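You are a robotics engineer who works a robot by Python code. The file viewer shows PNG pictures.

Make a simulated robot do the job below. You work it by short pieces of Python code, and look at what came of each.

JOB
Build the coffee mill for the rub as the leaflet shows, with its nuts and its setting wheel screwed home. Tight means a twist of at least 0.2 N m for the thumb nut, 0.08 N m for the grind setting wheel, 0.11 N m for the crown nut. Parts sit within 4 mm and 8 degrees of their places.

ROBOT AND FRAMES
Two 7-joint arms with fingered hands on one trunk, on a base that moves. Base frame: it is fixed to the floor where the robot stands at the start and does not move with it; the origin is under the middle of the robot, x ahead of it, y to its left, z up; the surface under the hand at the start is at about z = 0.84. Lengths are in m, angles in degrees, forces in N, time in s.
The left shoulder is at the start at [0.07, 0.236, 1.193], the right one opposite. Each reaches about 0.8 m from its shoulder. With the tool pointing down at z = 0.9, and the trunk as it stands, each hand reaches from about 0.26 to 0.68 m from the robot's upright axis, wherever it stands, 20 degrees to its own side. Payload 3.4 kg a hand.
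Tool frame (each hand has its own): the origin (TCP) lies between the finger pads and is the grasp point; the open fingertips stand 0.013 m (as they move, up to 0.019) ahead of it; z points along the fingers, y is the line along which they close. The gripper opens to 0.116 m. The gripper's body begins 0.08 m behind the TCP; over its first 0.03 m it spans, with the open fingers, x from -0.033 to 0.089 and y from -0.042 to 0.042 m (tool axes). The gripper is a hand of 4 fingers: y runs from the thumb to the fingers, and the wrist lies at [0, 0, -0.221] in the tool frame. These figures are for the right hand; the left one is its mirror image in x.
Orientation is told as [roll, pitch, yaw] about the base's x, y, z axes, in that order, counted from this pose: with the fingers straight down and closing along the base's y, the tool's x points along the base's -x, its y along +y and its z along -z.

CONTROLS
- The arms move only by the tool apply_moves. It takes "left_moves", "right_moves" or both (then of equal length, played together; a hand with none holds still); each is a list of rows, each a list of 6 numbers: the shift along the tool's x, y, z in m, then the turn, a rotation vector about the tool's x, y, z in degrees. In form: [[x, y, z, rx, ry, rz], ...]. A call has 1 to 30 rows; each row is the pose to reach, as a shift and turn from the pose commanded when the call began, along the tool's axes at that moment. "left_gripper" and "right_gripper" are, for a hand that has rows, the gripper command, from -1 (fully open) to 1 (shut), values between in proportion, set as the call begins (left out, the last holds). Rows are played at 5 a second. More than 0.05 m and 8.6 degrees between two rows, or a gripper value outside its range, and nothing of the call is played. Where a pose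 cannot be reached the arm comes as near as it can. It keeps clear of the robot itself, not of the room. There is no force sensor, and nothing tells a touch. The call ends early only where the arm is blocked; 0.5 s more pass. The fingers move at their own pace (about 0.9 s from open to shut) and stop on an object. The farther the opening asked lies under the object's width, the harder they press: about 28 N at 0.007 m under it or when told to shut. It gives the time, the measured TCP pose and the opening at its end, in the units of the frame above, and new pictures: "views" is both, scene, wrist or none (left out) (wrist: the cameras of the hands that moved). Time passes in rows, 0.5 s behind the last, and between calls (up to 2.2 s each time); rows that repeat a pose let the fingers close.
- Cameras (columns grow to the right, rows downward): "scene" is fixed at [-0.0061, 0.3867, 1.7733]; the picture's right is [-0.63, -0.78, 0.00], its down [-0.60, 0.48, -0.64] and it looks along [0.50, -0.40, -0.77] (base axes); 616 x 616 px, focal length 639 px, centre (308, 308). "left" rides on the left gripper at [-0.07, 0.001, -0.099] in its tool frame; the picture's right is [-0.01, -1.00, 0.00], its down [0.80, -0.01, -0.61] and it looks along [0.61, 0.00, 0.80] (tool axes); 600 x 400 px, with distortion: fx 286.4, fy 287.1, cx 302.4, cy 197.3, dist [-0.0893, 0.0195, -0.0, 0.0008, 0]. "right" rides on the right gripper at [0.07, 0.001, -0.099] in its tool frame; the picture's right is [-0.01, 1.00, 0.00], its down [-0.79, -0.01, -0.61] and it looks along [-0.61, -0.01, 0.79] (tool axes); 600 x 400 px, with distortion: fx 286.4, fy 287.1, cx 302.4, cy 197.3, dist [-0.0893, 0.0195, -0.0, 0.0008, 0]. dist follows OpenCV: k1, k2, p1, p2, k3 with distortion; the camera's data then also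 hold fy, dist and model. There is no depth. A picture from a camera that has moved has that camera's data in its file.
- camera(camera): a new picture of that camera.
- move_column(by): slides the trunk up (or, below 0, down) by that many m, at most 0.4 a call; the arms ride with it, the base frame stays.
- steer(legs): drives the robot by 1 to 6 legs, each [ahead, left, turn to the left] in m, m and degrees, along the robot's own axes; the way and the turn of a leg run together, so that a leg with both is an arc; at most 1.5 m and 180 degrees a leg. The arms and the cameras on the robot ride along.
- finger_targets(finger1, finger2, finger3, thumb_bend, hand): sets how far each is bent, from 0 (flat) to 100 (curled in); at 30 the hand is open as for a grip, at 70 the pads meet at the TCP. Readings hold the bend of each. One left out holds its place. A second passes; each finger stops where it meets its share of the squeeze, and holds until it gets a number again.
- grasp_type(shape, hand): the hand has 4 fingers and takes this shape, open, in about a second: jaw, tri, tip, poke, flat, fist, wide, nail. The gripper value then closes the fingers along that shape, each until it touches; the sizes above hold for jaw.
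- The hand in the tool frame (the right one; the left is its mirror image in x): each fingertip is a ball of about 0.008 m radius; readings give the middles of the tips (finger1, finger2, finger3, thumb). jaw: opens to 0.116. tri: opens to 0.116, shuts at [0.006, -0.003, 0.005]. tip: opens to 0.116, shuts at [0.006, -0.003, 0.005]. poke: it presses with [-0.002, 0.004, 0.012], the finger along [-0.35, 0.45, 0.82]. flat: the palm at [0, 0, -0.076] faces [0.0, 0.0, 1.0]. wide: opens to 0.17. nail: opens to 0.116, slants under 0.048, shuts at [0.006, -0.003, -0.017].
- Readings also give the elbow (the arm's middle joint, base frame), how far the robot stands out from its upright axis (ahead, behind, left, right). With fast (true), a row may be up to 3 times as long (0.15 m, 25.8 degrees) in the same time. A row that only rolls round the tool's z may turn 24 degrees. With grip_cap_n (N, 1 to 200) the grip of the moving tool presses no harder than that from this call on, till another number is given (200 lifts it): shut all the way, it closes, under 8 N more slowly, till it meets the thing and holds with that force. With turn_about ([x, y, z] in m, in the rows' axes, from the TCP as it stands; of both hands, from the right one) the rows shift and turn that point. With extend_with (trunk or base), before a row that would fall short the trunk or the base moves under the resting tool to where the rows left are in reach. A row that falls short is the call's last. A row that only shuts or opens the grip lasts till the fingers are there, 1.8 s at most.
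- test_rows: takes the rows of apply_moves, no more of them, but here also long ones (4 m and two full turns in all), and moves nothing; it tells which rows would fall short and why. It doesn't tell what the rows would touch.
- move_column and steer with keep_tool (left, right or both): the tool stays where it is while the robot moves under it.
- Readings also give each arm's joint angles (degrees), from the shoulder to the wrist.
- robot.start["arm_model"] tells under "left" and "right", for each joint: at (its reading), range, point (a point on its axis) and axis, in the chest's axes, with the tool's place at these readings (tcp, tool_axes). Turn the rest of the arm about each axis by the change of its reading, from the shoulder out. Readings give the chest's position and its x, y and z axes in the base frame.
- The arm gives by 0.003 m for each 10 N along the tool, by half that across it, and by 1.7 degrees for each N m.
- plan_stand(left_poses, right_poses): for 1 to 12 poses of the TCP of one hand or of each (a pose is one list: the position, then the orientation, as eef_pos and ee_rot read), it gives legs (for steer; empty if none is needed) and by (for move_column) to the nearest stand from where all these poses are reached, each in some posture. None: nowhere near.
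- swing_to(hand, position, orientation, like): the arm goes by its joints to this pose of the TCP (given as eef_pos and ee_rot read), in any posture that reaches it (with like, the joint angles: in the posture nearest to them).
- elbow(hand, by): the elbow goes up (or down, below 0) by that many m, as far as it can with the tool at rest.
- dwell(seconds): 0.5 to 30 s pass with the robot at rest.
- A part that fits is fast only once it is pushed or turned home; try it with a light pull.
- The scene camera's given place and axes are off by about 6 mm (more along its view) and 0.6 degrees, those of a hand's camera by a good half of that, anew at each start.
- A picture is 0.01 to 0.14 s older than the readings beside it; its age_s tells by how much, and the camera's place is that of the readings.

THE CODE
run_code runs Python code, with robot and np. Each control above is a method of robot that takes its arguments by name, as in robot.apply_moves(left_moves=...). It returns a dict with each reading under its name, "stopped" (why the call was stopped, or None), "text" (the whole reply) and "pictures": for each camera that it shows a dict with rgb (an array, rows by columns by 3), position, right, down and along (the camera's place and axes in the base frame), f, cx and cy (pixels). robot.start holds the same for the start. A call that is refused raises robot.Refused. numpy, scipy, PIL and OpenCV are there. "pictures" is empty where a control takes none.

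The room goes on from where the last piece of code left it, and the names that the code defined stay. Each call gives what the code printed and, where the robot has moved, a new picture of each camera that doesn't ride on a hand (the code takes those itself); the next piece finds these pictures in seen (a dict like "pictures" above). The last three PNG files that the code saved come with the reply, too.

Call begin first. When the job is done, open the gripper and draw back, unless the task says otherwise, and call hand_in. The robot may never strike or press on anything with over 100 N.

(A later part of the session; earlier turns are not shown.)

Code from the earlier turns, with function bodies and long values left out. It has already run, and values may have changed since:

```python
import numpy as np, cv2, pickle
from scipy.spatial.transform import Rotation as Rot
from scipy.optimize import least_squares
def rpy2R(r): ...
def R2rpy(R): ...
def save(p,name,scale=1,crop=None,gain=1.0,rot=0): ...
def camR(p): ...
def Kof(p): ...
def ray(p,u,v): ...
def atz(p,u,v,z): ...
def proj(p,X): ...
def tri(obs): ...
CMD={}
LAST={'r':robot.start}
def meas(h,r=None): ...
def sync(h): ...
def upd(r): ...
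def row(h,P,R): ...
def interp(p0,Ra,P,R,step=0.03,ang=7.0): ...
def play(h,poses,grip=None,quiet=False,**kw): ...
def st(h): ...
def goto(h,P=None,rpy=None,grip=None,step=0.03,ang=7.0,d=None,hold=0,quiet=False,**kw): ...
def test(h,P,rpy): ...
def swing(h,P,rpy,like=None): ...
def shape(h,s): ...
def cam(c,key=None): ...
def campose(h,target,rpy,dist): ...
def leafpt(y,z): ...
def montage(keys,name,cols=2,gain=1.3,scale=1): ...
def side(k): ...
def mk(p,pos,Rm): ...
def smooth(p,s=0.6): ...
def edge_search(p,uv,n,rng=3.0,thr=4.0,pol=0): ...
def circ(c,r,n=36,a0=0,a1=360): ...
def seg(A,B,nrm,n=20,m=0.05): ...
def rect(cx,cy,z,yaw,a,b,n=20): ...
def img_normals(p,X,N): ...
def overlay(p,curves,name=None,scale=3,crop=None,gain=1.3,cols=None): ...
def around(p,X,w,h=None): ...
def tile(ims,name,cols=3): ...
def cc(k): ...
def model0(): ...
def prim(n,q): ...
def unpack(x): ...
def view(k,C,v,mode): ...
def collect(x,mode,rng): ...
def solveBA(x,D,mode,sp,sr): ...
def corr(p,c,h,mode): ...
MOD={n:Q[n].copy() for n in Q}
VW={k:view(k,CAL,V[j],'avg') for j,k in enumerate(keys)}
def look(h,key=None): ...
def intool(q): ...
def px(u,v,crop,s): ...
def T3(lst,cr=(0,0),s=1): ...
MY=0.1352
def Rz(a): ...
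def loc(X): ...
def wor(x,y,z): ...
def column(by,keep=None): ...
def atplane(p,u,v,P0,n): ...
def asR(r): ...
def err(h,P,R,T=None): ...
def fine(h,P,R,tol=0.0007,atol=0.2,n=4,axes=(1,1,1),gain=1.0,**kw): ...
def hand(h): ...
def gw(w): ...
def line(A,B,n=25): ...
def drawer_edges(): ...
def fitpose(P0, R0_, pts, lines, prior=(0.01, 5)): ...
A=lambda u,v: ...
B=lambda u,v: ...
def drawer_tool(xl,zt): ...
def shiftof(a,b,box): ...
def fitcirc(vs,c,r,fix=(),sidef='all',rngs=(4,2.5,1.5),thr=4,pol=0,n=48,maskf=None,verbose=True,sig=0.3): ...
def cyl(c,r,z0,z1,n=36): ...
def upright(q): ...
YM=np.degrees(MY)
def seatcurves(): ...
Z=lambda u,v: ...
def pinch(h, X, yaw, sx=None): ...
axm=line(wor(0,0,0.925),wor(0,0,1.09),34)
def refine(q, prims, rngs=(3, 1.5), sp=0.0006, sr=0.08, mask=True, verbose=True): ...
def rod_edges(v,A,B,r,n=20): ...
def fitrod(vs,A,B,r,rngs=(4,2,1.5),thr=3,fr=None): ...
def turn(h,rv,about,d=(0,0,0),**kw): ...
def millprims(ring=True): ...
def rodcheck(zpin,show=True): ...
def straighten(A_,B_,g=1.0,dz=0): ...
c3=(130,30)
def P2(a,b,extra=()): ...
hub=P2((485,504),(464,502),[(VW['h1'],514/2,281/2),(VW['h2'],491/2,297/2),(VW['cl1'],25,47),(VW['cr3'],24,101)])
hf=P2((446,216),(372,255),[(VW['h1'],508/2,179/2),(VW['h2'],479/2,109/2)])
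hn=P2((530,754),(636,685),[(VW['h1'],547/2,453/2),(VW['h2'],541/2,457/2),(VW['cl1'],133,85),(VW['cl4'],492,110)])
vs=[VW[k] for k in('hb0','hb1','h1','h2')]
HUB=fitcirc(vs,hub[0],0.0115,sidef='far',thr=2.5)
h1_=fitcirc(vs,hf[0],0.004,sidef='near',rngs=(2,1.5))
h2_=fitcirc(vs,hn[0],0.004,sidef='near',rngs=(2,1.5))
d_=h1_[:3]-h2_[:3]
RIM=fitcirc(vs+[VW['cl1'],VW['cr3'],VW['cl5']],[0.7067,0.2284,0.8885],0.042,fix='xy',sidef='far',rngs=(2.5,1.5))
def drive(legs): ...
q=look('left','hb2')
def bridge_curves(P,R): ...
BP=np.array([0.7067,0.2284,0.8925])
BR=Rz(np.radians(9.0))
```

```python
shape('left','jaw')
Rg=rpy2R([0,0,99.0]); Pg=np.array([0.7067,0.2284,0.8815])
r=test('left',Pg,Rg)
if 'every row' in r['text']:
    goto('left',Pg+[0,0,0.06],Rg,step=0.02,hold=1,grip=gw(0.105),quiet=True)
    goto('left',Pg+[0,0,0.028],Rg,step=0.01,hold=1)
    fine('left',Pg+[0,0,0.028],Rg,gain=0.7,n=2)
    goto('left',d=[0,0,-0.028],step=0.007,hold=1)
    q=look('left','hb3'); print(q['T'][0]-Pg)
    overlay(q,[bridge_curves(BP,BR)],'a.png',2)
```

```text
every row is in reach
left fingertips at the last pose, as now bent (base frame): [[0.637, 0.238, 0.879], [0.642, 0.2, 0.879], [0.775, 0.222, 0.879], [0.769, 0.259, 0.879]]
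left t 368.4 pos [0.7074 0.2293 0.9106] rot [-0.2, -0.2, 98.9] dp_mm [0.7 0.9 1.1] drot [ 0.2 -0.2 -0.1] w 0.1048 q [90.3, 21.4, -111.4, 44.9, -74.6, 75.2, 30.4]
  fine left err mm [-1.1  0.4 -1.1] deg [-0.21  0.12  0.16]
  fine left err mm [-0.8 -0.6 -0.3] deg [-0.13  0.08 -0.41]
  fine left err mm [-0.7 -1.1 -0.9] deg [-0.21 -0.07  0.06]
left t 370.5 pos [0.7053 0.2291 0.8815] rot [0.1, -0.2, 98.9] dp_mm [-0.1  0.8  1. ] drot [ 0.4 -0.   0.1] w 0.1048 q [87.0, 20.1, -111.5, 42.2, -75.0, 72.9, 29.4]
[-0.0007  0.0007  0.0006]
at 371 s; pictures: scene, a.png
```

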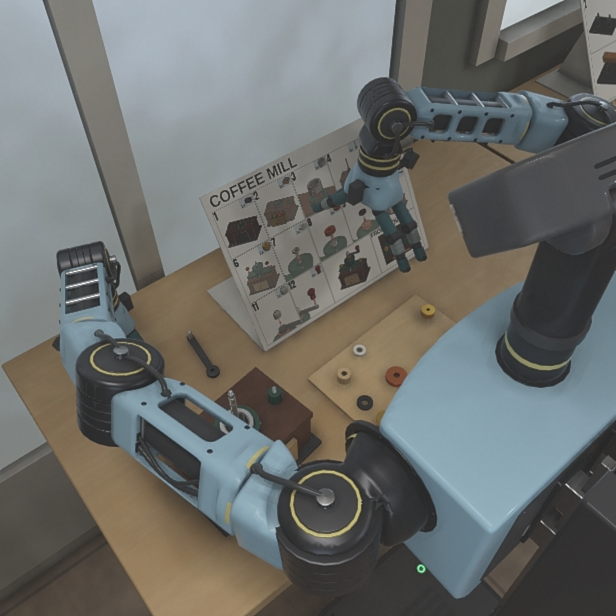

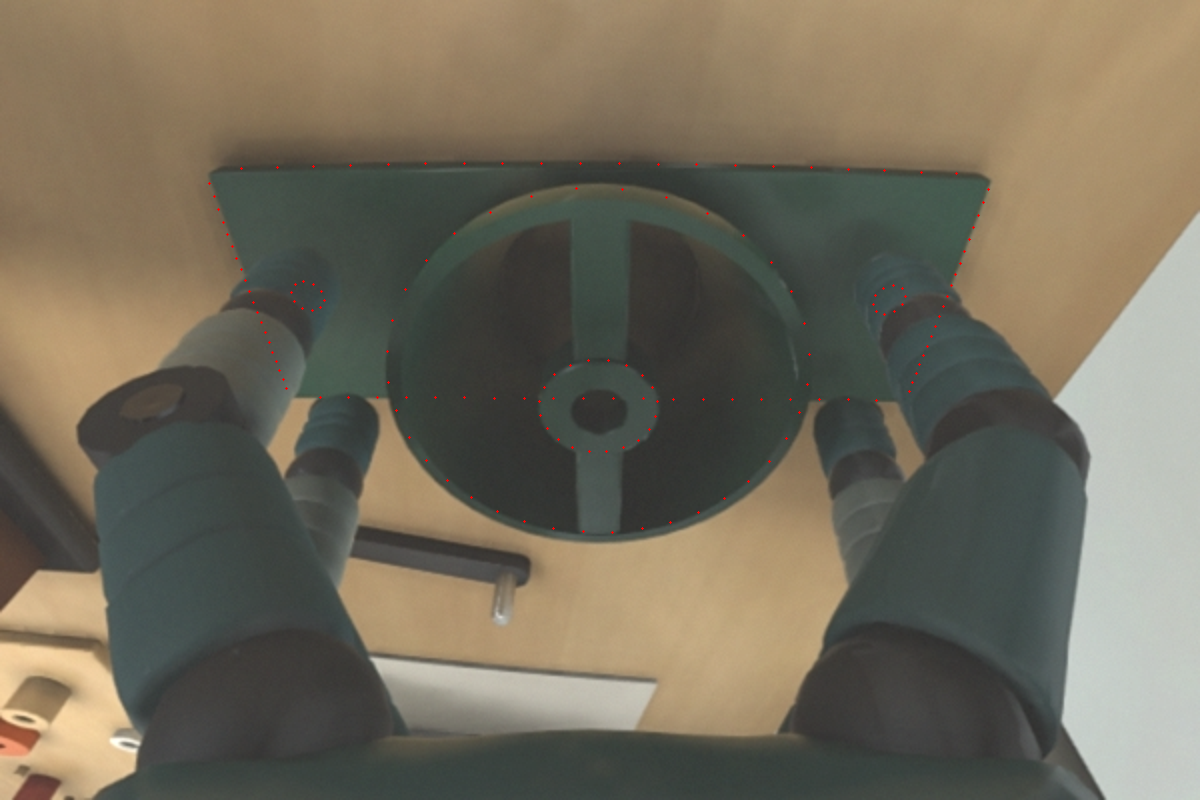

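```python
goto('left',grip=1,hold=5,grip_cap_n=20); hand('left')
q=look('left','hb4'); tp,tR=q['T']; BPt=tR.T@(BP-tp); BRt=tR.T@BR
goto('left',d=[0,0,0.03],step=0.006,hold=1); hand('left')
q=look('left','hb5')
overlay(intool(q),[bridge_curves(BPt,BRt)],'a.png',2)
print(shiftof(VW['hb4'],q,(200,95,400,270)))
```

```text
left t 373.8 pos [0.7053 0.2284 0.8815] rot [0.2, -0.3, 98.8] dp_mm [-0.1  0.1  1. ] drot [ 0.5  0.1 -0. ] w 0.0643 q [87.0, 20.1, -111.5, 42.4, -75.0, 72.9, 29.5]
  left w 0.0643 bend [48.0, 47.0, 47.0, 48.0] tips mm [[-19.3, 39.8, 4.7], [18.2, 40.2, 5.0], [19.4, -41.4, 5.3], [-19.3, -40.2, 4.1]]
left t 375.7 pos [0.7062 0.2283 0.9114] rot [0.0, -0.2, 99.0] dp_mm [ 0.8 -0.   0.9] drot [ 0.4 -0.1  0.2] w 0.0641 q [90.7, 22.1, -111.1, 46.4, -75.1, 75.4, 31.2]
  left w 0.0641 bend [48.0, 47.0, 47.0, 48.0] tips mm [[-19.3, 39.8, 4.7], [18.2, 40.2, 5.0], [19.4, -41.4, 5.3], [-19.3, -40.2, 4.1]]
[-0.281  1.242  0.863]
at 376 s; pictures: scene, a.png
```

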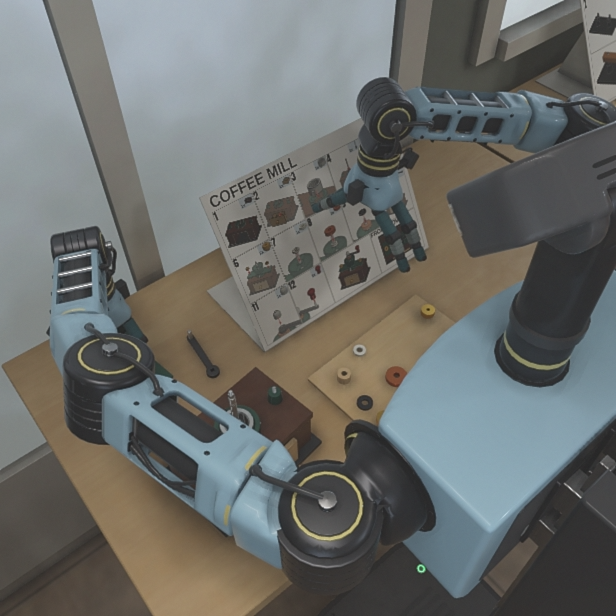

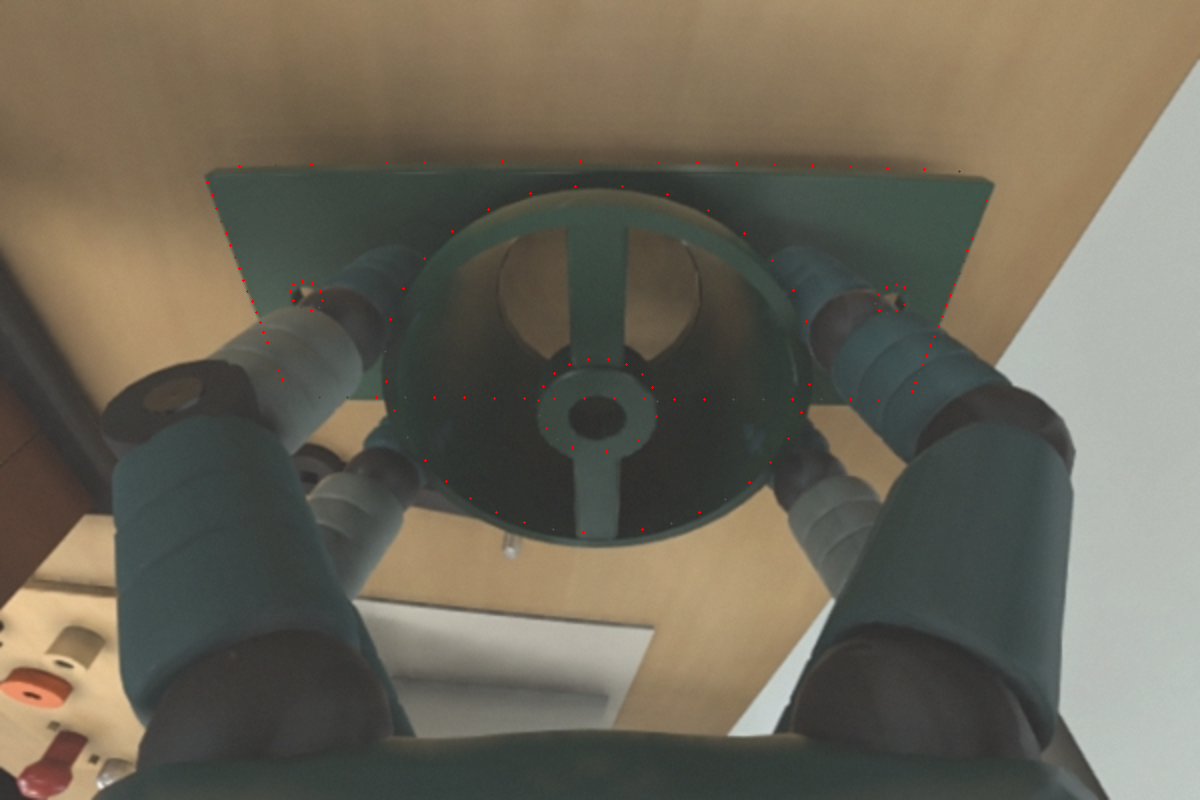

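```python
goto('left',[0.69,0.2284,1.10],step=0.02,quiet=True)
drive([[-0.085,0,0]])
Rb=Rz(MY-np.pi/2)
def bridge_tool(zhub,off=(0,0)):
    Rt=Rb@BRt.T; return wor(off[0],off[1],zhub)-Rt@BPt,Rt
P,R=bridge_tool(1.0365+0.0515+0.018); print(P,R2rpy(R))
goto('left',[0.56,0.21,P[2]],R,step=0.02,ang=6,quiet=True)
goto('left',P,R,step=0.015,hold=2)
Pr=campose('right',wor(0,-0.02,1.01),[0,-25,70+YM],0.26); print(Pr)
test('right',Pr,[0,-25,70+YM])
goto('right',Pr+[0,-0.06,0.01],[0,-25,70+YM],quiet=True); goto('right',Pr,hold=2)
q=look('left','hb6'); qr=look('right','hb6r'); tp,tR=q['T']
X=bridge_curves(tp+tR@BPt,tR@BRt)
overlay(q,[X,axm],'a.png',2); overlay(qr,[X,axm],'b.png',2,gain=1.5)
```

```text
None [ 0.0827  0.     -0.1   ] [-0.0032, -0.0024, 0.1]
left t 380.1 pos [0.6061 0.2273 1.099 ] rot [0.2, -0.1, 99.0] dp_mm [-0.4 -1.1  1.2] drot [ 0.4 -0.   0.2] w 0.0634 q [110.2, 25.3, -108.1, 52.2, -70.1, 94.0, 33.6]
right t 380.1 pos [ 0.4315 -0.1519  1.0689] rot [0.0, -5.0, 95.1] dp_mm [ 0.3 -0.6 -0.6] drot [ 0.  -0.   0.1] w 0.1679 q [91.1, 48.8, -76.6, 111.8, -81.5, 98.5, 59.2]
[0.4339 0.1703 1.0948] [ 0.1934 -0.2634  7.5739]
left t 387.6 pos [0.4333 0.168  1.0957] rot [0.3, -0.3, 7.7] dp_mm [-0.6 -2.3  0.9] drot [ 0.1 -0.   0.1] w 0.0637 q [115.0, 47.4, -99.9, 109.5, -71.9, 92.8, -21.2]
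[0.411  0.0273 1.069 ]
every row is in reach
right fingertips at the last pose, as now bent (base frame): [[0.313, 0.024, 1.073], [0.321, 0.058, 1.088], [0.502, 0.018, 1.09], [0.495, -0.015, 1.075]]
right t 391.8 pos [0.4072 0.025  1.0713] rot [0.2, -24.8, 77.9] dp_mm [-3.8 -2.3  2.3] drot [-0.2  0.2  0.2] w 0.1679 q [86.7, 31.7, -75.8, 114.1, -89.5, 77.6, 94.3]
at 392 s; pictures: scene, a.png, b.png
```

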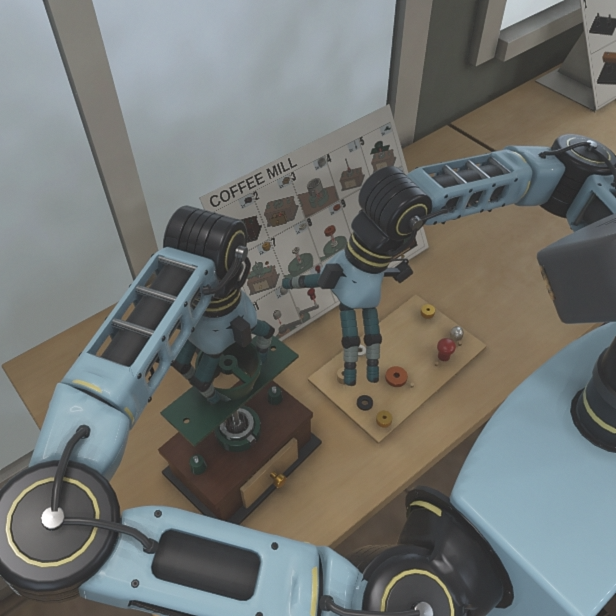

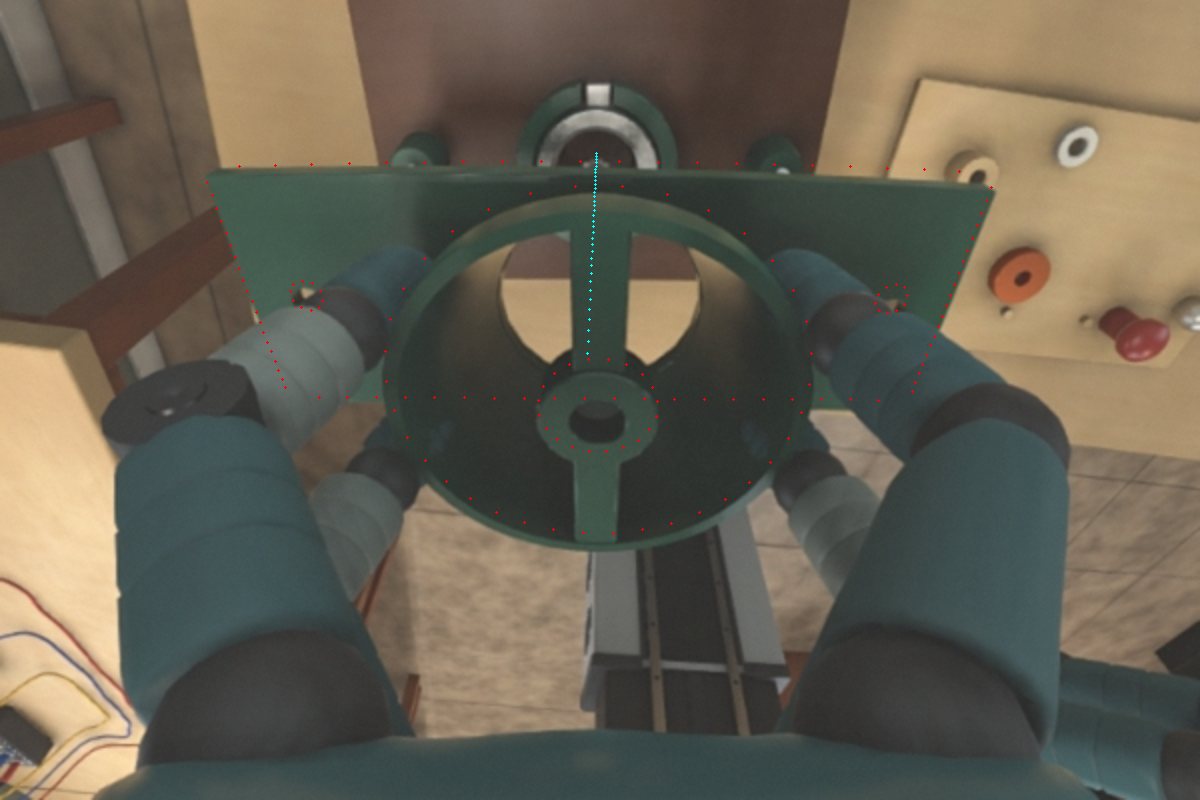

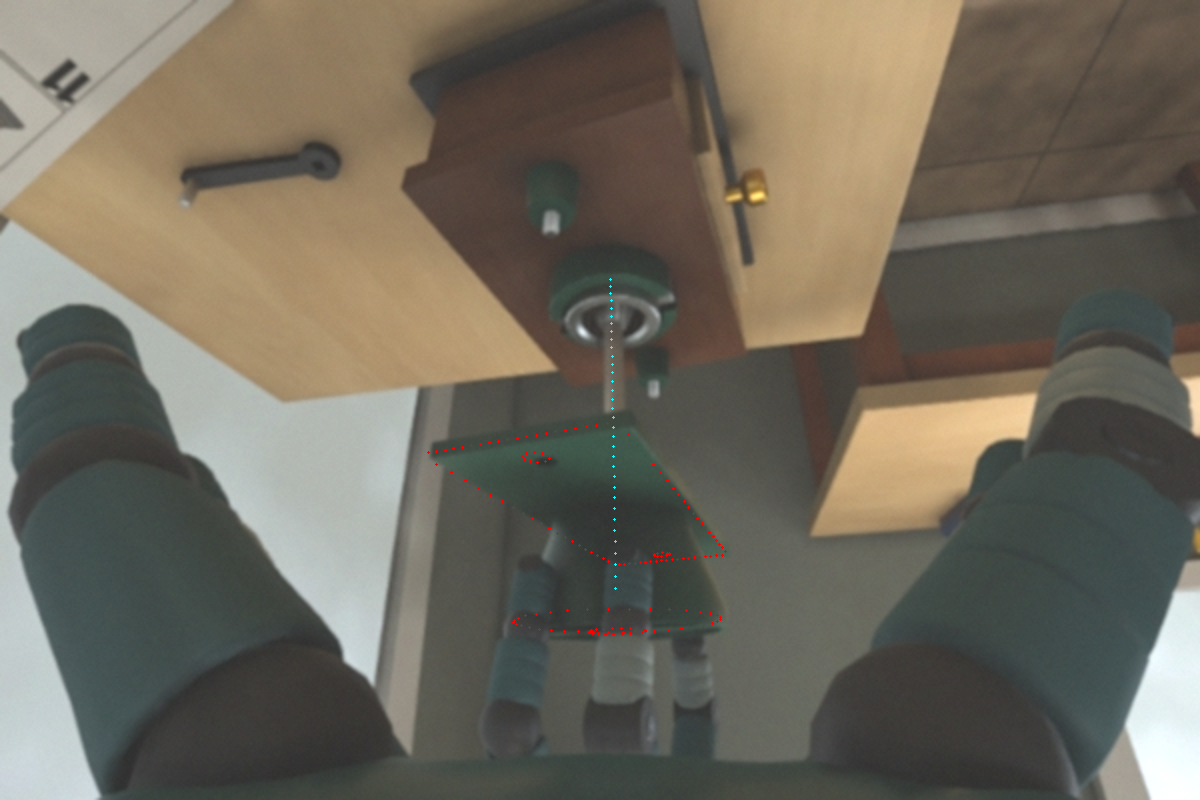

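```python
lib7=r'''
def fit6(vs,P,R,prims,rngs=(6,3,1.5),thr=3,sp=0.005,sr=3,masks=None,verbose=True):
    # prims: list of (X,N,mode,viewset) in object frame (horizontal edges)
    x=np.zeros(6)
    def pose(x): return P+x[:3],Rot.from_rotvec(x[3:]).as_matrix()@R
    for rng in rngs:
        p_,R_=pose(x); D=[]
        for j,v in enumerate(vs):
            for X,N,mode,vset in prims:
                if j not in vset: continue
                Xw=X@R_.T+p_; Nw=N@R_.T; Tw=np.cross([0,0,1.],N)@R_.T; f=((v['position']-Xw)*Nw).sum(1)
                m=np.ones(len(X),bool) if mode=='all' else (f<0.003 if mode=='far' else f>-0.003)
                if m.sum()<2: continue
                uv=proj(v,Xw[m]); t=proj(v,Xw[m]+1e-4*Tw[m])-uv; t/=np.linalg.norm(t,axis=1)[:,None]; nn=np.stack([-t[:,1],t[:,0]],1)
                e,ok,b=edge_search(v,uv,nn,rng,thr)
                if masks and masks[j] is not None:
                    ui=np.clip(np.round(uv).astype(int),0,[599,399]); ok&=~masks[j][ui[:,1],ui[:,0]]
                if ok.sum()>1: D.append((v,X[m][ok],e[ok],nn[ok]))
        def rr(x):
            p_,R_=pose(x); return np.concatenate([((proj(v,X@R_.T+p_)-e)*nn).sum(1) for v,X,e,nn in D])
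        def res(x):
            r=rr(x)/max(0.35,rng/6); r=np.sign(r)*np.sqrt(np.log1p(r*r))*0.6
            return np.r_[r,x[:3]/sp,np.degrees(x[3:])/sr]
        x=least_squares(res,x,x_scale=1e-3).x
    if verbose: print('  fit6 d mm',np.round(x[:3]*1000,2),'deg',np.round(np.degrees(x[3:]),2),'n',len(rr(x)),'med',np.round(np.median(np.abs(rr(x))),2))
    return pose(x)
def polymask(polys):
    m=np.zeros((400,600),np.uint8)
    for p in polys: cv2.fillPoly(m,[np.array(p,np.int32)],1)
    return m>0
'''
open('lib7.py','w').write(lib7); exec(lib7)
Xr,Nr=rect(0,0,-0.047,0,0.094,0.034,n=30); Xb,Nb=rect(0,0,-0.051,0,0.094,0.034,n=30)
longfar=np.zeros(120,bool); longfar[60:]=np.abs(Xr[60:,0])<0.0
ends=np.arange(120)<60
BPRIM=[(*circ([0,0,-0.0014],0.042,48),'far',(0,)),(*circ([0,0,0],0.0116,24),'far',(0,)),(*circ([0,0,0],0.0058,16),'near',(0,)),
       (Xr[ends],Nr[ends],'far',(0,)),(Xb[~ends],Nb[~ends],'near',(0,)),(Xb[ends],Nb[ends],'near',(1,)),(Xr[~ends&(Xr[:,0]>0.035)],Nr[~ends&(Xr[:,0]>0.035)],'far',(1,))]
FM=polymask([[(40,400),(45,190),(100,170),(170,120),(220,120),(200,160),(195,215),(215,245),(200,400)],[(560,400),(550,200),(490,170),(420,120),(380,120),(405,160),(410,215),(385,245),(400,400)]])
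q=refine(VW['hb6'],millprims()[:1]); qr=refine(VW['hb6r'],millprims()[:1]); tp,tR=q['T']
Pb,Rb_=fit6([q,qr],tp+tR@BPt,tR@BRt,BPRIM,masks=[FM,None])
print(loc(Pb),Rot.from_matrix(Rb_@Rb.T).as_rotvec(degrees=True))
X=bridge_curves(Pb,Rb_)
overlay(q,[X,axm],'a.png',3,crop=(90,50,510,290)); overlay(qr,[X,axm],'b.png',5,crop=(200,160,380,330),gain=1.8)
```

```text
refine left d mm [ 0.4   0.14 -0.58] deg [ 0.   -0.02 -0.01] n 44 med 0.07
  refine right d mm [0.21 0.03 0.16] deg [ 0.02 -0.01 -0.03] n 27 med 0.05
  fit6 d mm [-2.28 -0.3   0.95] deg [-0.09 -0.24 -0.74] n 98 med 0.19
[-0.0031 -0.0024  1.1078] [ 0.0199 -0.2744 -0.5687]
at 392 s; pictures: a.png, b.png
```

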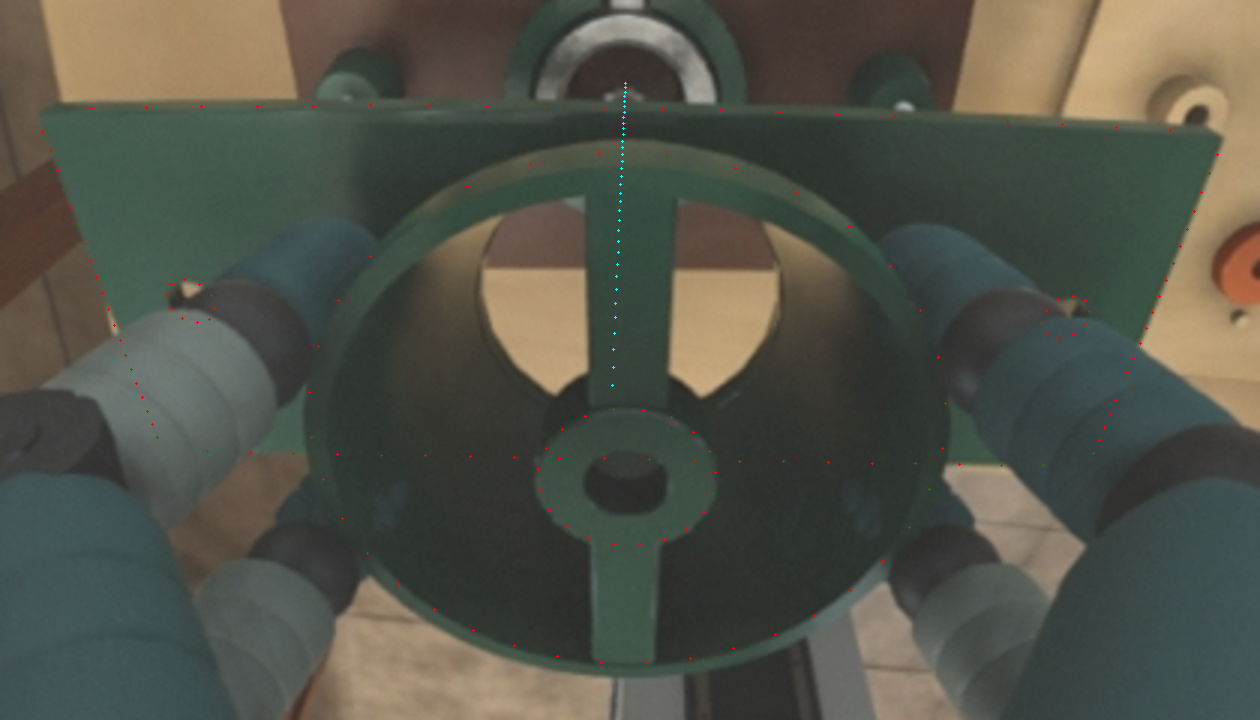

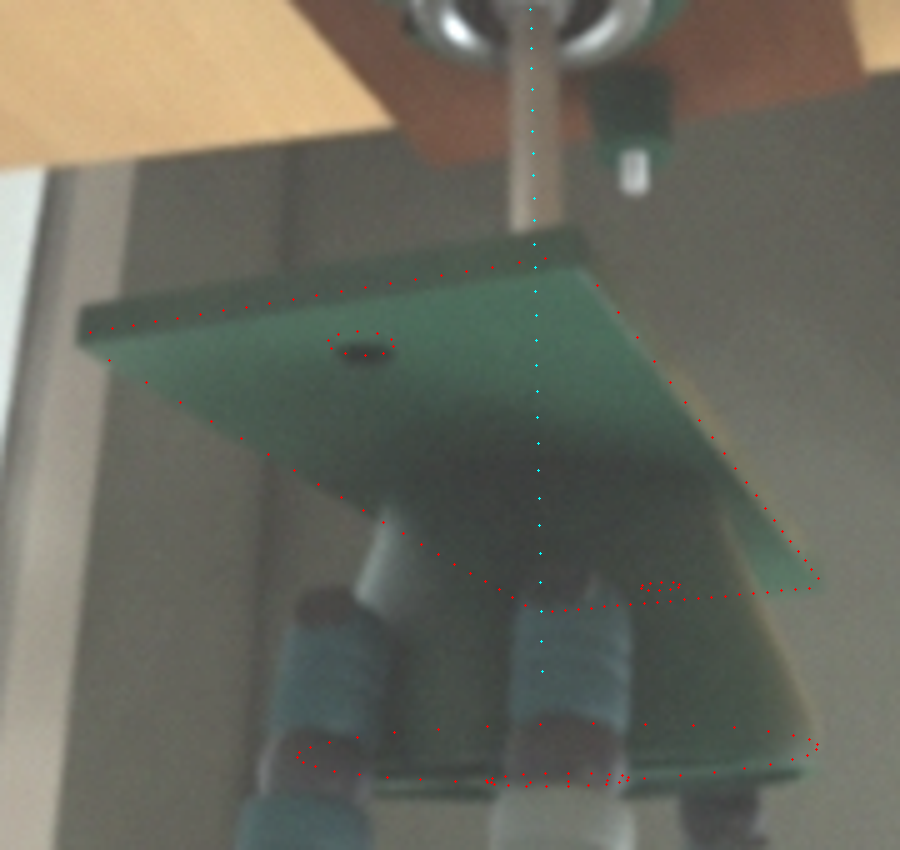

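```python
BPt=tR.T@(Pb-tp); BRt=tR.T@Rb_
def bridge_meas(show=True):
    global BPt,BRt
    q=refine(look('left','hbl'),millprims()[:1],verbose=False); qr=refine(look('right','hbr'),millprims()[:1],verbose=False); tp,tR=q['T']
    Pb,Rb_=fit6([q,qr],tp+tR@BPt,tR@BRt,BPRIM,masks=[FM,None],rngs=(3,1.5))
    BPt=tR.T@(Pb-tp); BRt=tR.T@Rb_
    print('hub',loc(Pb),'rot',Rot.from_matrix(Rb_@Rb.T).as_rotvec(degrees=True),'cmd z',CMD['left'][0][2],'tool z',tp[2])
    if show:
        X=bridge_curves(Pb,Rb_)
        overlay(q,[X,axm[:23]],'a.png',3,crop=(90,50,510,290)); overlay(qr,[X,axm[:23]],'b.png',4,crop=(180,60,400,300),gain=1.8)
    return Pb,Rb_
def bridge_fix(Pb,Rb_,g=1.0,dz=0,step=0.005):
    rv=Rot.from_matrix(Rb@Rb_.T).as_rotvec(degrees=True)*g
    turn('left',rv,Pb,(wor(0,0,Pb[2])-Pb)*g+[0,0,dz],step=step,hold=1)
bridge_fix(Pb,Rb_,dz=-0.02)
Pb,Rb_=bridge_meas(False)
bridge_fix(Pb,Rb_,0.8,dz=1.058-Pb[2])
Pb,Rb_=bridge_meas()
```

```text
left t 393.6 pos [0.4351 0.1713 1.0746] rot [0.3, -0.2, 8.2] dp_mm [-1.4 -1.7 -0.1] drot [ 0.1 -0.2  0.1] w 0.0637 q [112.9, 48.2, -101.1, 110.4, -74.2, 90.7, -21.0]
  fit6 d mm [0.01 0.05 0.89] deg [ 0.39 -0.24 -0.1 ] n 99 med 0.19
hub [-0.0007  0.0012  1.0884] rot [ 0.3637 -0.4373 -0.1901] cmd z 1.0747369767681598 tool z 1.0752789633546929
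left t 395.8 pos [0.4361 0.1704 1.0464] rot [0.2, 0.5, 8.2] dp_mm [-1.  -1.7  2.1] drot [ 0.2  0.1 -0.1] w 0.0634 q [109.7, 48.1, -102.6, 110.9, -76.8, 87.9, -20.8]
  fit6 d mm [-0.55 -0.15 -1.08] deg [-0.28 -0.35  0.36] n 113 med 0.27
hub [-0.0008 -0.0004  1.0581] rot [-0.0463 -0.0626  0.1459] cmd z 1.0443382250778896 tool z 1.0460730864267054
at 396 s; pictures: scene, a.png, b.png
```

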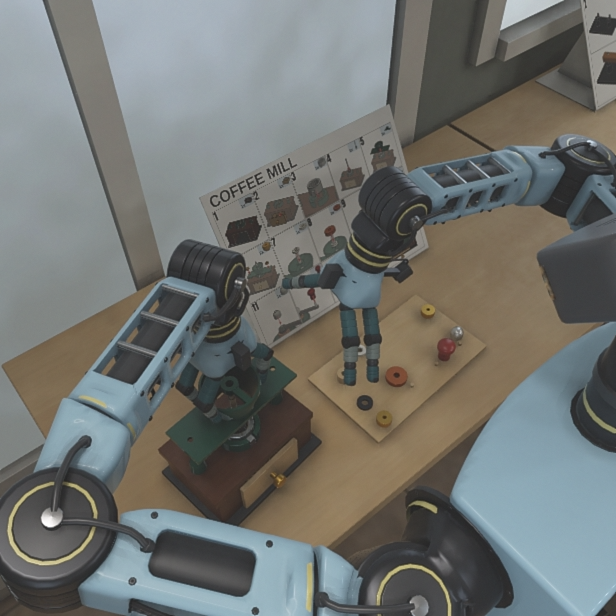

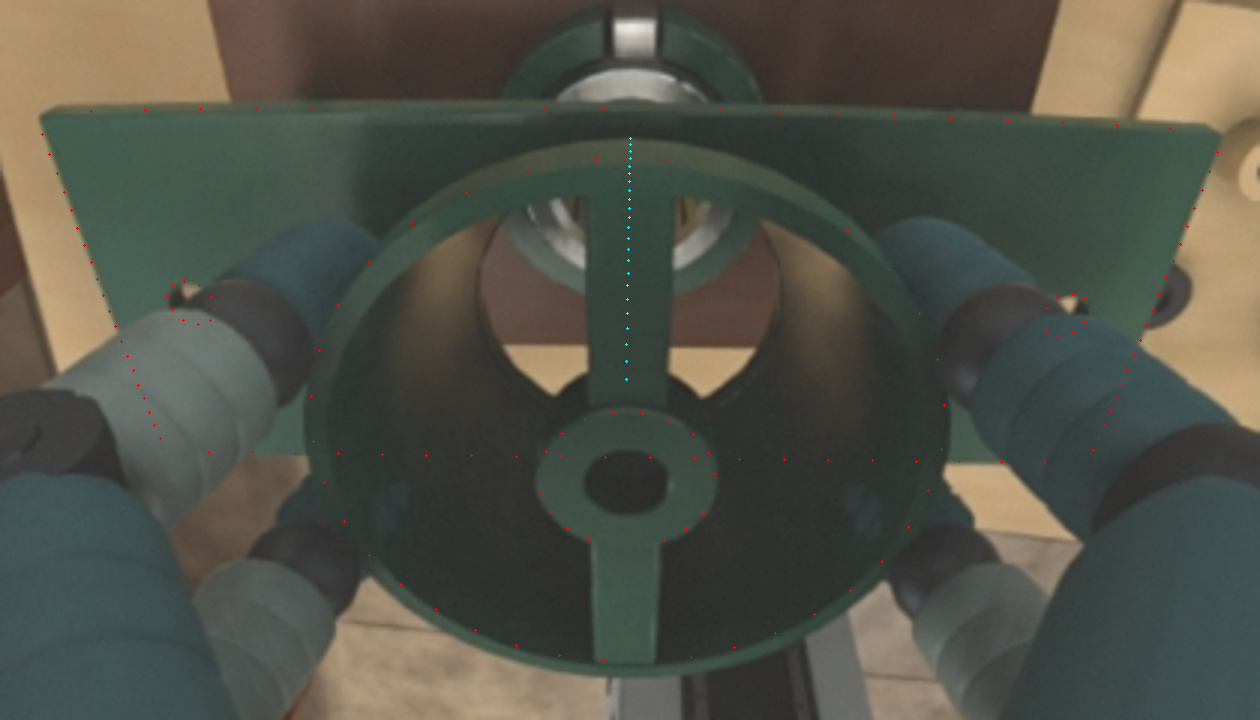

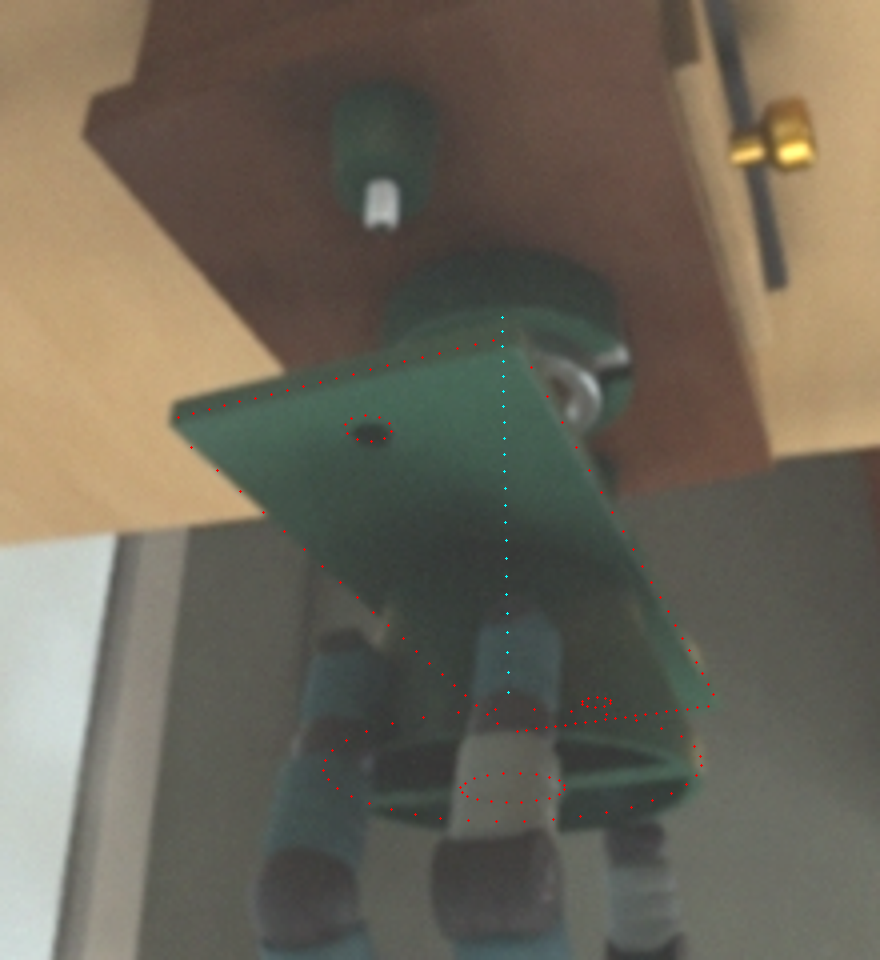

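```python
bridge_fix(Pb,Rb_,0.7,dz=-0.004,step=0.002)
for i in range(6):
    zc=Pb[2]
    goto('left',d=[0,0,-0.006],step=0.002,hold=1,quiet=True)
    Pb,Rb_=bridge_meas(i==5)
    if Pb[2]-CMD['left'][0][2]>0.0165: bridge_meas(); break
```

```text
left t 397.2 pos [0.436  0.1723 1.0433] rot [0.2, 0.5, 8.2] dp_mm [-1.6 -0.2  3. ] drot [0.2 0.1 0. ] w 0.0634 q [109.2, 48.1, -102.8, 110.8, -77.3, 87.5, -20.9]
  fit6 d mm [0.11 0.12 0.03] deg [-0.07  0.22 -0.01] n 123 med 0.25
hub [-0.0001  0.001   1.0478] rot [-0.1045  0.1475  0.1461] cmd z 1.0343368577789385 tool z 1.0357383575774057
  fit6 d mm [ 0.03 -0.07  0.22] deg [ 0.18  0.76 -0.2 ] n 115 med 0.17
hub [0.     0.0004 1.0431] rot [ 0.0795  0.9358 -0.0543] cmd z 1.0283368577789385 tool z 1.030821975899848
  fit6 d mm [0.12 0.07 0.1 ] deg [-0.05  0.11  0.03] n 117 med 0.18
hub [-0.0004  0.0001  1.0363] rot [ 0.0247  0.9641 -0.0412] cmd z 1.0223368577789385 tool z 1.0239410648916865
  fit6 d mm [ 0.1  -0.17 -0.06] deg [ 0.09  0.19 -0.06] n 114 med 0.15
hub [0.0003 0.0003 1.03  ] rot [ 0.0966  1.2445 -0.0904] cmd z 1.0163368577789385 tool z 1.017685660475158
  fit6 d mm [-0.24  0.12  0.02] deg [-0.05 -0.34  0.06] n 118 med 0.21
hub [-0.0005  0.0009  1.0241] rot [ 0.0436  0.8817 -0.0082] cmd z 1.0103368577789384 tool z 1.011714371658387
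  fit6 d mm [-0.05 -0.13 -0.05] deg [ 0.08 -0.06 -0.01] n 114 med 0.18
hub [0.001  0.0009 1.018 ] rot [0.0503 0.8154 0.0027] cmd z 1.0043368577789384 tool z 1.0057271436070396
at 406 s; pictures: scene, a.png, b.png
```

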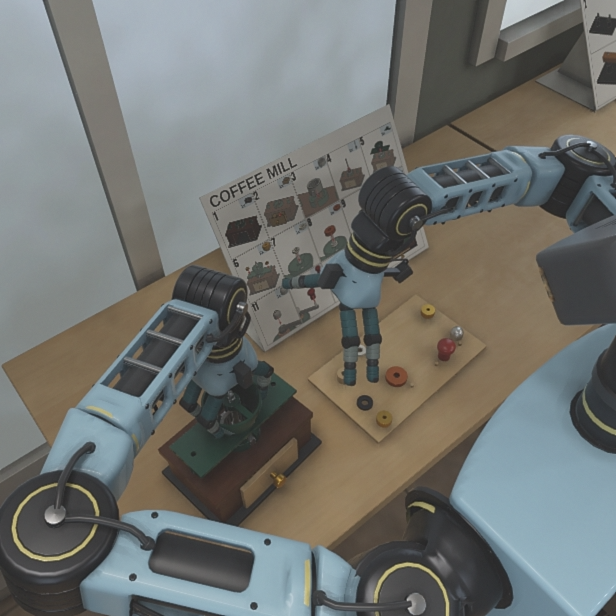

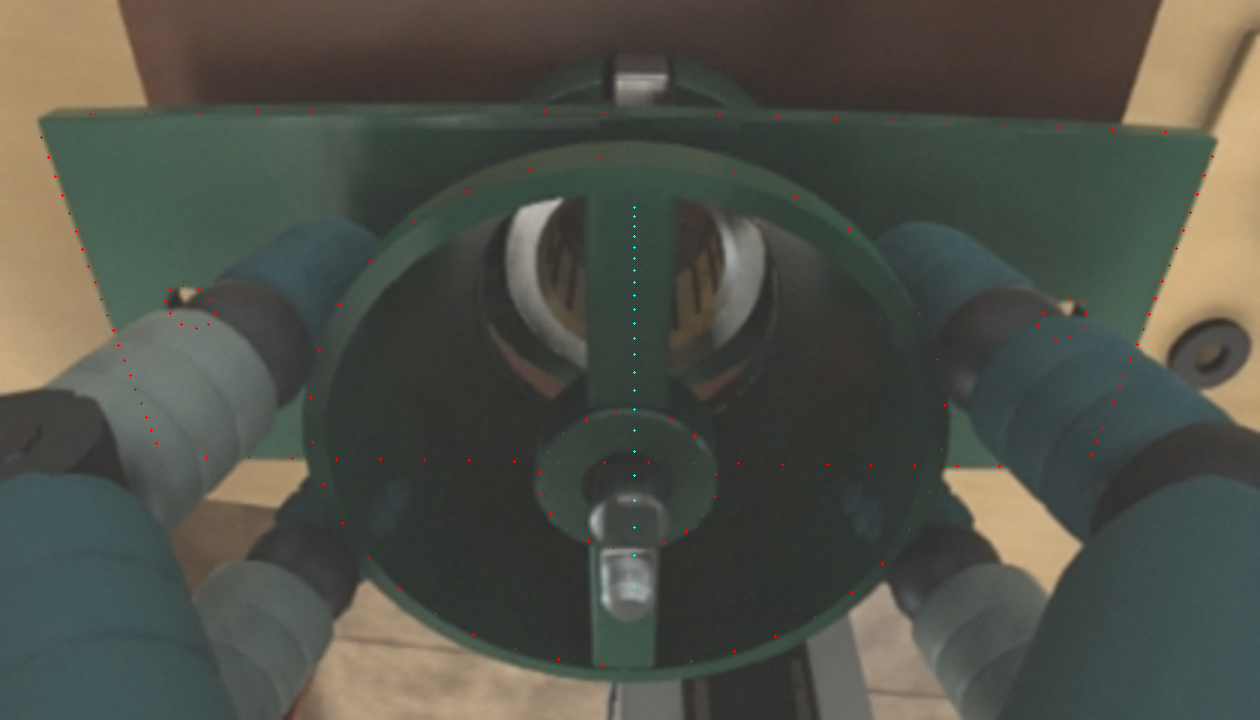

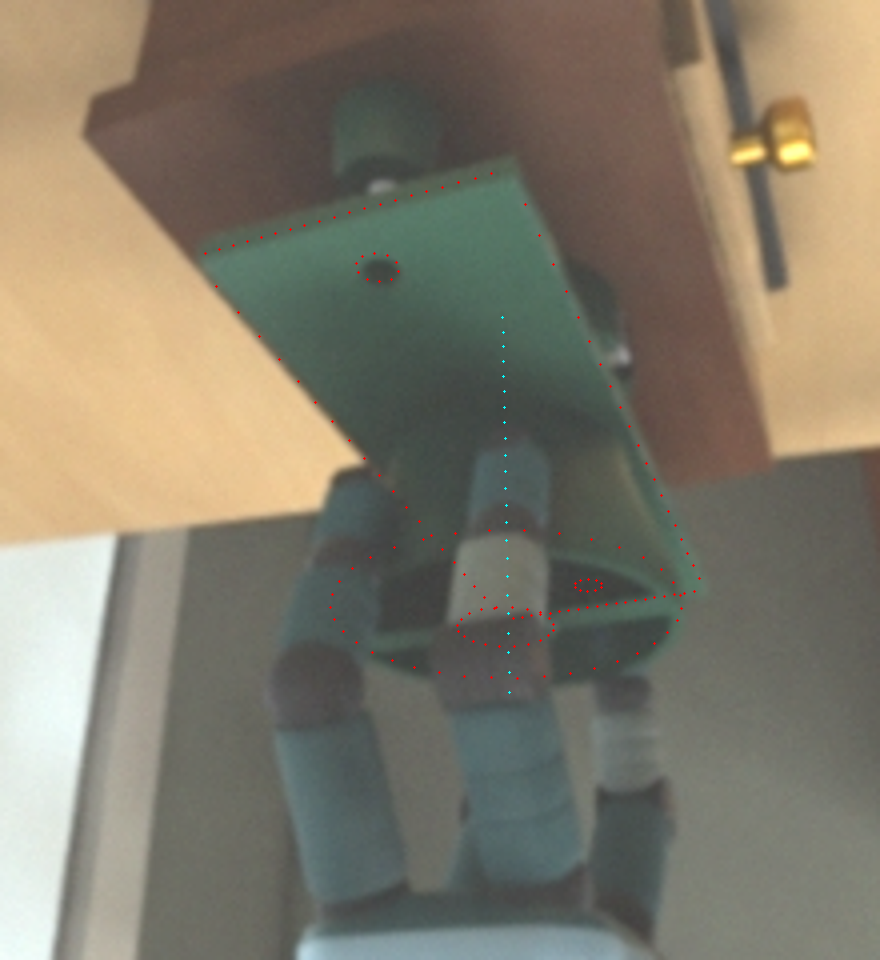

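```python
bridge_fix(Pb,Rb_,0.6,dz=-0.003,step=0.002)
for i in range(7):
    goto('left',d=[0,0,-0.003],step=0.0015,hold=1,quiet=True)
    Pb,Rb_=bridge_meas(True)
    if Pb[2]-CMD['left'][0][2]>0.0165: break
```

```text
left t 406.8 pos [0.4344 0.1704 1.0024] rot [0.2, -0.2, 8.1] dp_mm [-2.8 -1.4  1. ] drot [ 0.3 -0.1 -0.1] w 0.0633 q [106.7, 48.4, -106.4, 112.5, -81.6, 82.4, -19.8]
  fit6 d mm [0.29 0.06 0.09] deg [-0.07  0.42  0.  ] n 113 med 0.11
hub [-0.0005  0.0001  1.0127] rot [ 0.1016  0.5687 -0.0643] cmd z 0.9983611409656555 tool z 1.000382491606038
  fit6 d mm [0.07 0.03 0.08] deg [-0.04  0.06  0.01] n 100 med 0.15
hub [ 0.0001 -0.0005  1.0098] rot [ 0.089   0.6602 -0.0372] cmd z 0.9953611409656555 tool z 0.9973105360854263
  fit6 d mm [-0.26 -0.05  0.14] deg [-0.03 -0.39 -0.  ] n 106 med 0.19
hub [0.0001 0.0005 1.0071] rot [ 0.0325  0.2535 -0.0544] cmd z 0.9923611409656555 tool z 0.9944776287976048
  fit6 d mm [ 0.52 -0.13  0.21] deg [-0.01  0.58 -0.  ] n 106 med 0.13
hub [ 0.0005 -0.0005  1.0035] rot [ 0.0635  0.8097 -0.046 ] cmd z 0.9893611409656555 tool z 0.9907164399337065
  fit6 d mm [-0.02  0.04  0.42] deg [-0.06 -0.45  0.08] n 108 med 0.24
hub [-0.0006 -0.0006  1.0021] rot [0.0049 0.2381 0.0429] cmd z 0.9863611409656555 tool z 0.9889328692720782
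  fit6 d mm [-0.65 -1.24  0.79] deg [ 0.73 -0.23 -0.1 ] n 92 med 0.15
hub [-0.0007 -0.0016  1.0018] rot [ 0.6629  0.0881 -0.1483] cmd z 0.9833611409656555 tool z 0.9878399911861994
at 414 s; pictures: scene, a.png, b.png
```

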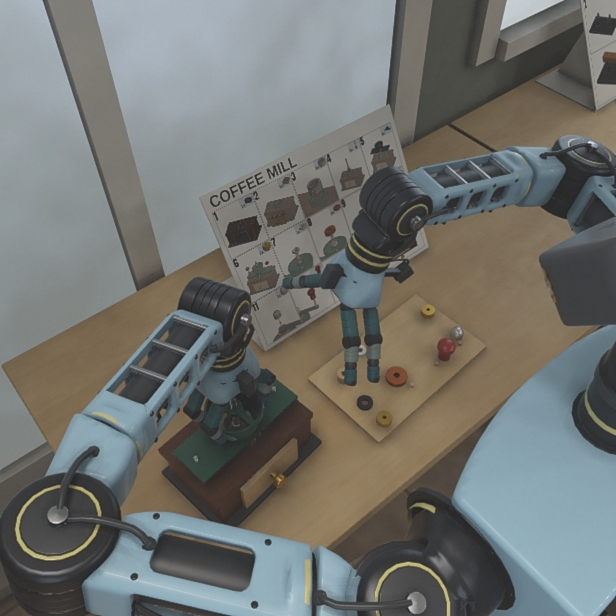

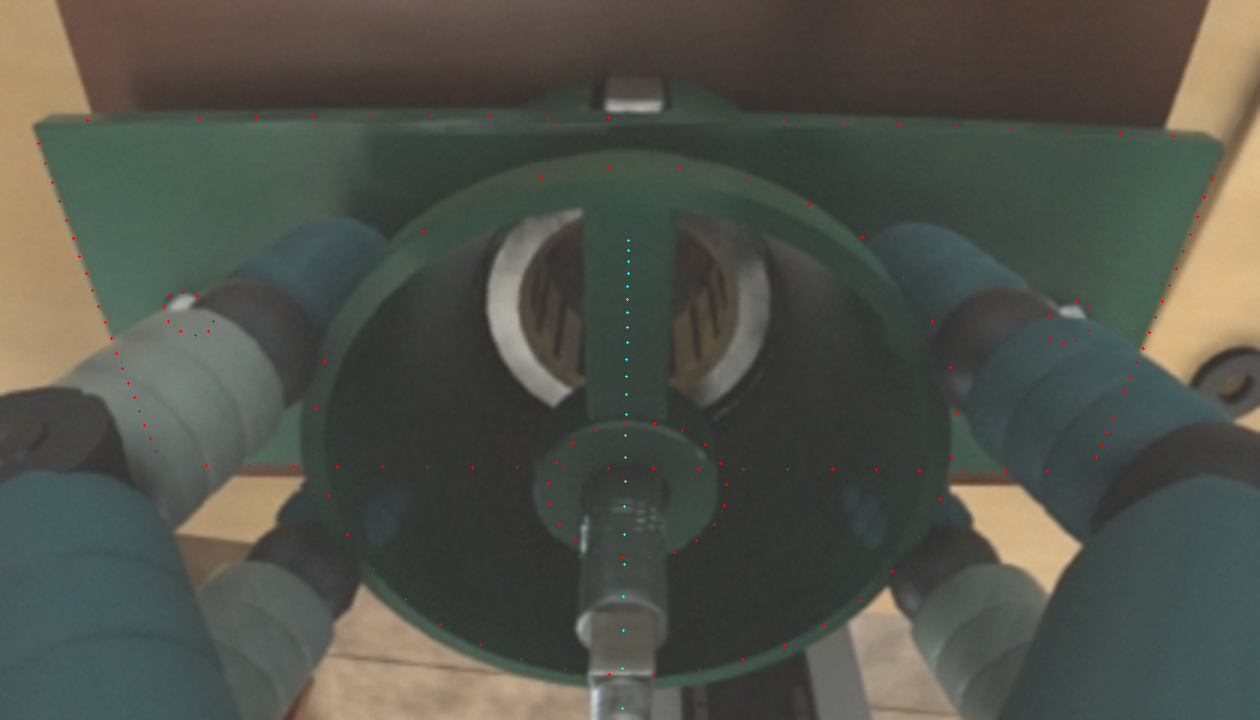

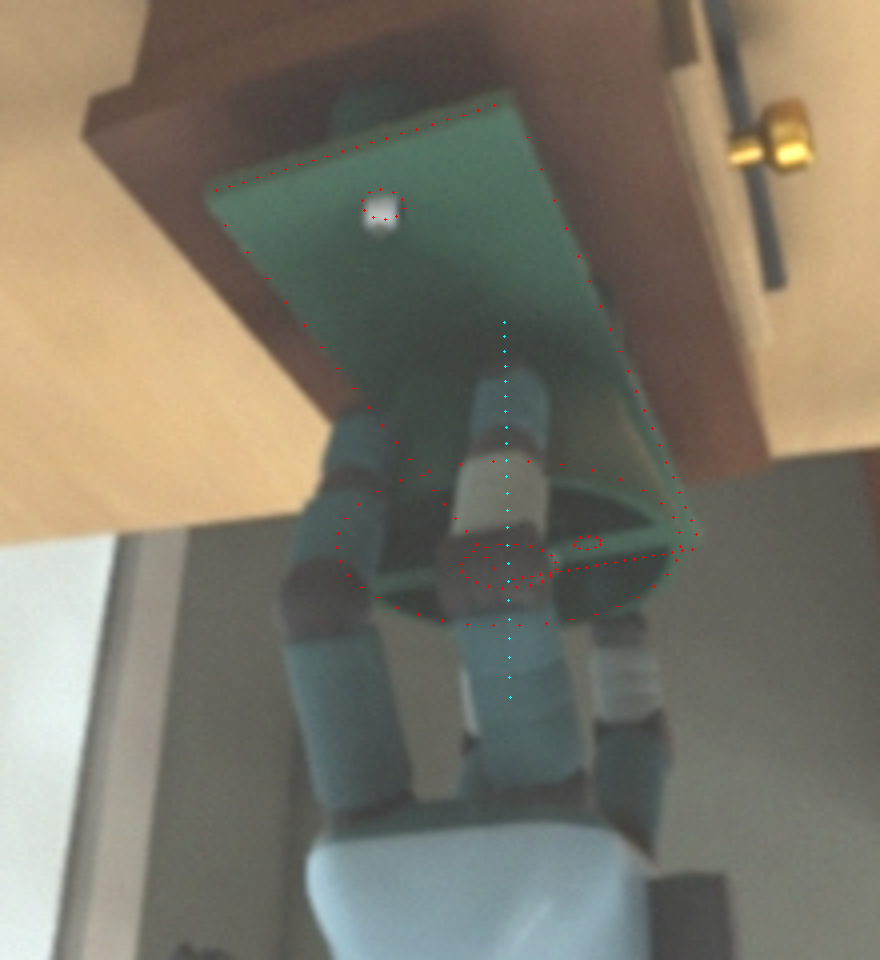

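```python
goto('left',d=[0,0,0.003],hold=1,quiet=True)
goto('left',grip=gw(0.108),hold=3,quiet=True)
goto('left',d=[0,0,0.085],step=0.012,hold=1)
shape('left','wide')
Pr=campose('right',wor(0,-0.05,0.965),[0,-28,60+YM],0.19); print(Pr)
r=test('right',Pr,[0,-28,60+YM])
goto('right',Pr,[0,-28,60+YM],step=0.02,hold=2)
q=refine(look('left','hb8'),millprims()[:1]); qr=refine(look('right','hb8r'),millprims()[:1])
Pb,Rb_=fit6([q,qr],wor(0,0,1.001),Rb,BPRIM,rngs=(3,1.5)); print(loc(Pb),Rot.from_matrix(Rb_@Rb.T).as_rotvec(degrees=True))
X=bridge_curves(Pb,Rb_)
overlay(q,[X],'a.png',4,crop=(160,30,440,230)); overlay(qr,[X],'b.png',4,crop=(180,80,450,330),gain=1.8)
```

```text
left t 418.8 pos [0.4354 0.1707 1.0707] rot [0.2, -0.2, 8.1] dp_mm [-1.8 -1.1 -0.7] drot [ 0.3 -0.1 -0.1] w 0.1068 q [112.7, 47.9, -102.2, 110.3, -74.6, 89.4, -21.1]
[0.4171 0.0601 0.9886]
every row is in reach
right fingertips at the last pose, as now bent (base frame): [[0.32, 0.073, 0.991], [0.334, 0.104, 1.008], [0.505, 0.034, 1.01], [0.492, 0.003, 0.994]]
right t 421.3 pos [0.4129 0.0578 0.9898] rot [0.1, -28.0, 67.9] dp_mm [-4.2 -2.3  1.2] drot [0.  0.1 0.2] w 0.1679 q [78.4, 27.9, -84.5, 114.3, -108.3, 67.5, 109.1]
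  refine left d mm [ 0.46 -0.17 -0.06] deg [-0.02 -0.03 -0.  ] n 37 med 0.11
  refine right d mm [-0.81 -0.11 -1.15] deg [-0.03  0.05  0.01] n 14 med 0.11
  fit6 d mm [-1.56 -0.09  0.36] deg [ 0.07 -0.18  0.22] n 124 med 0.13
[-0.0016  0.0001  1.0014] [ 0.0654 -0.1844  0.22  ]
at 421 s; pictures: scene, a.png, b.png
```

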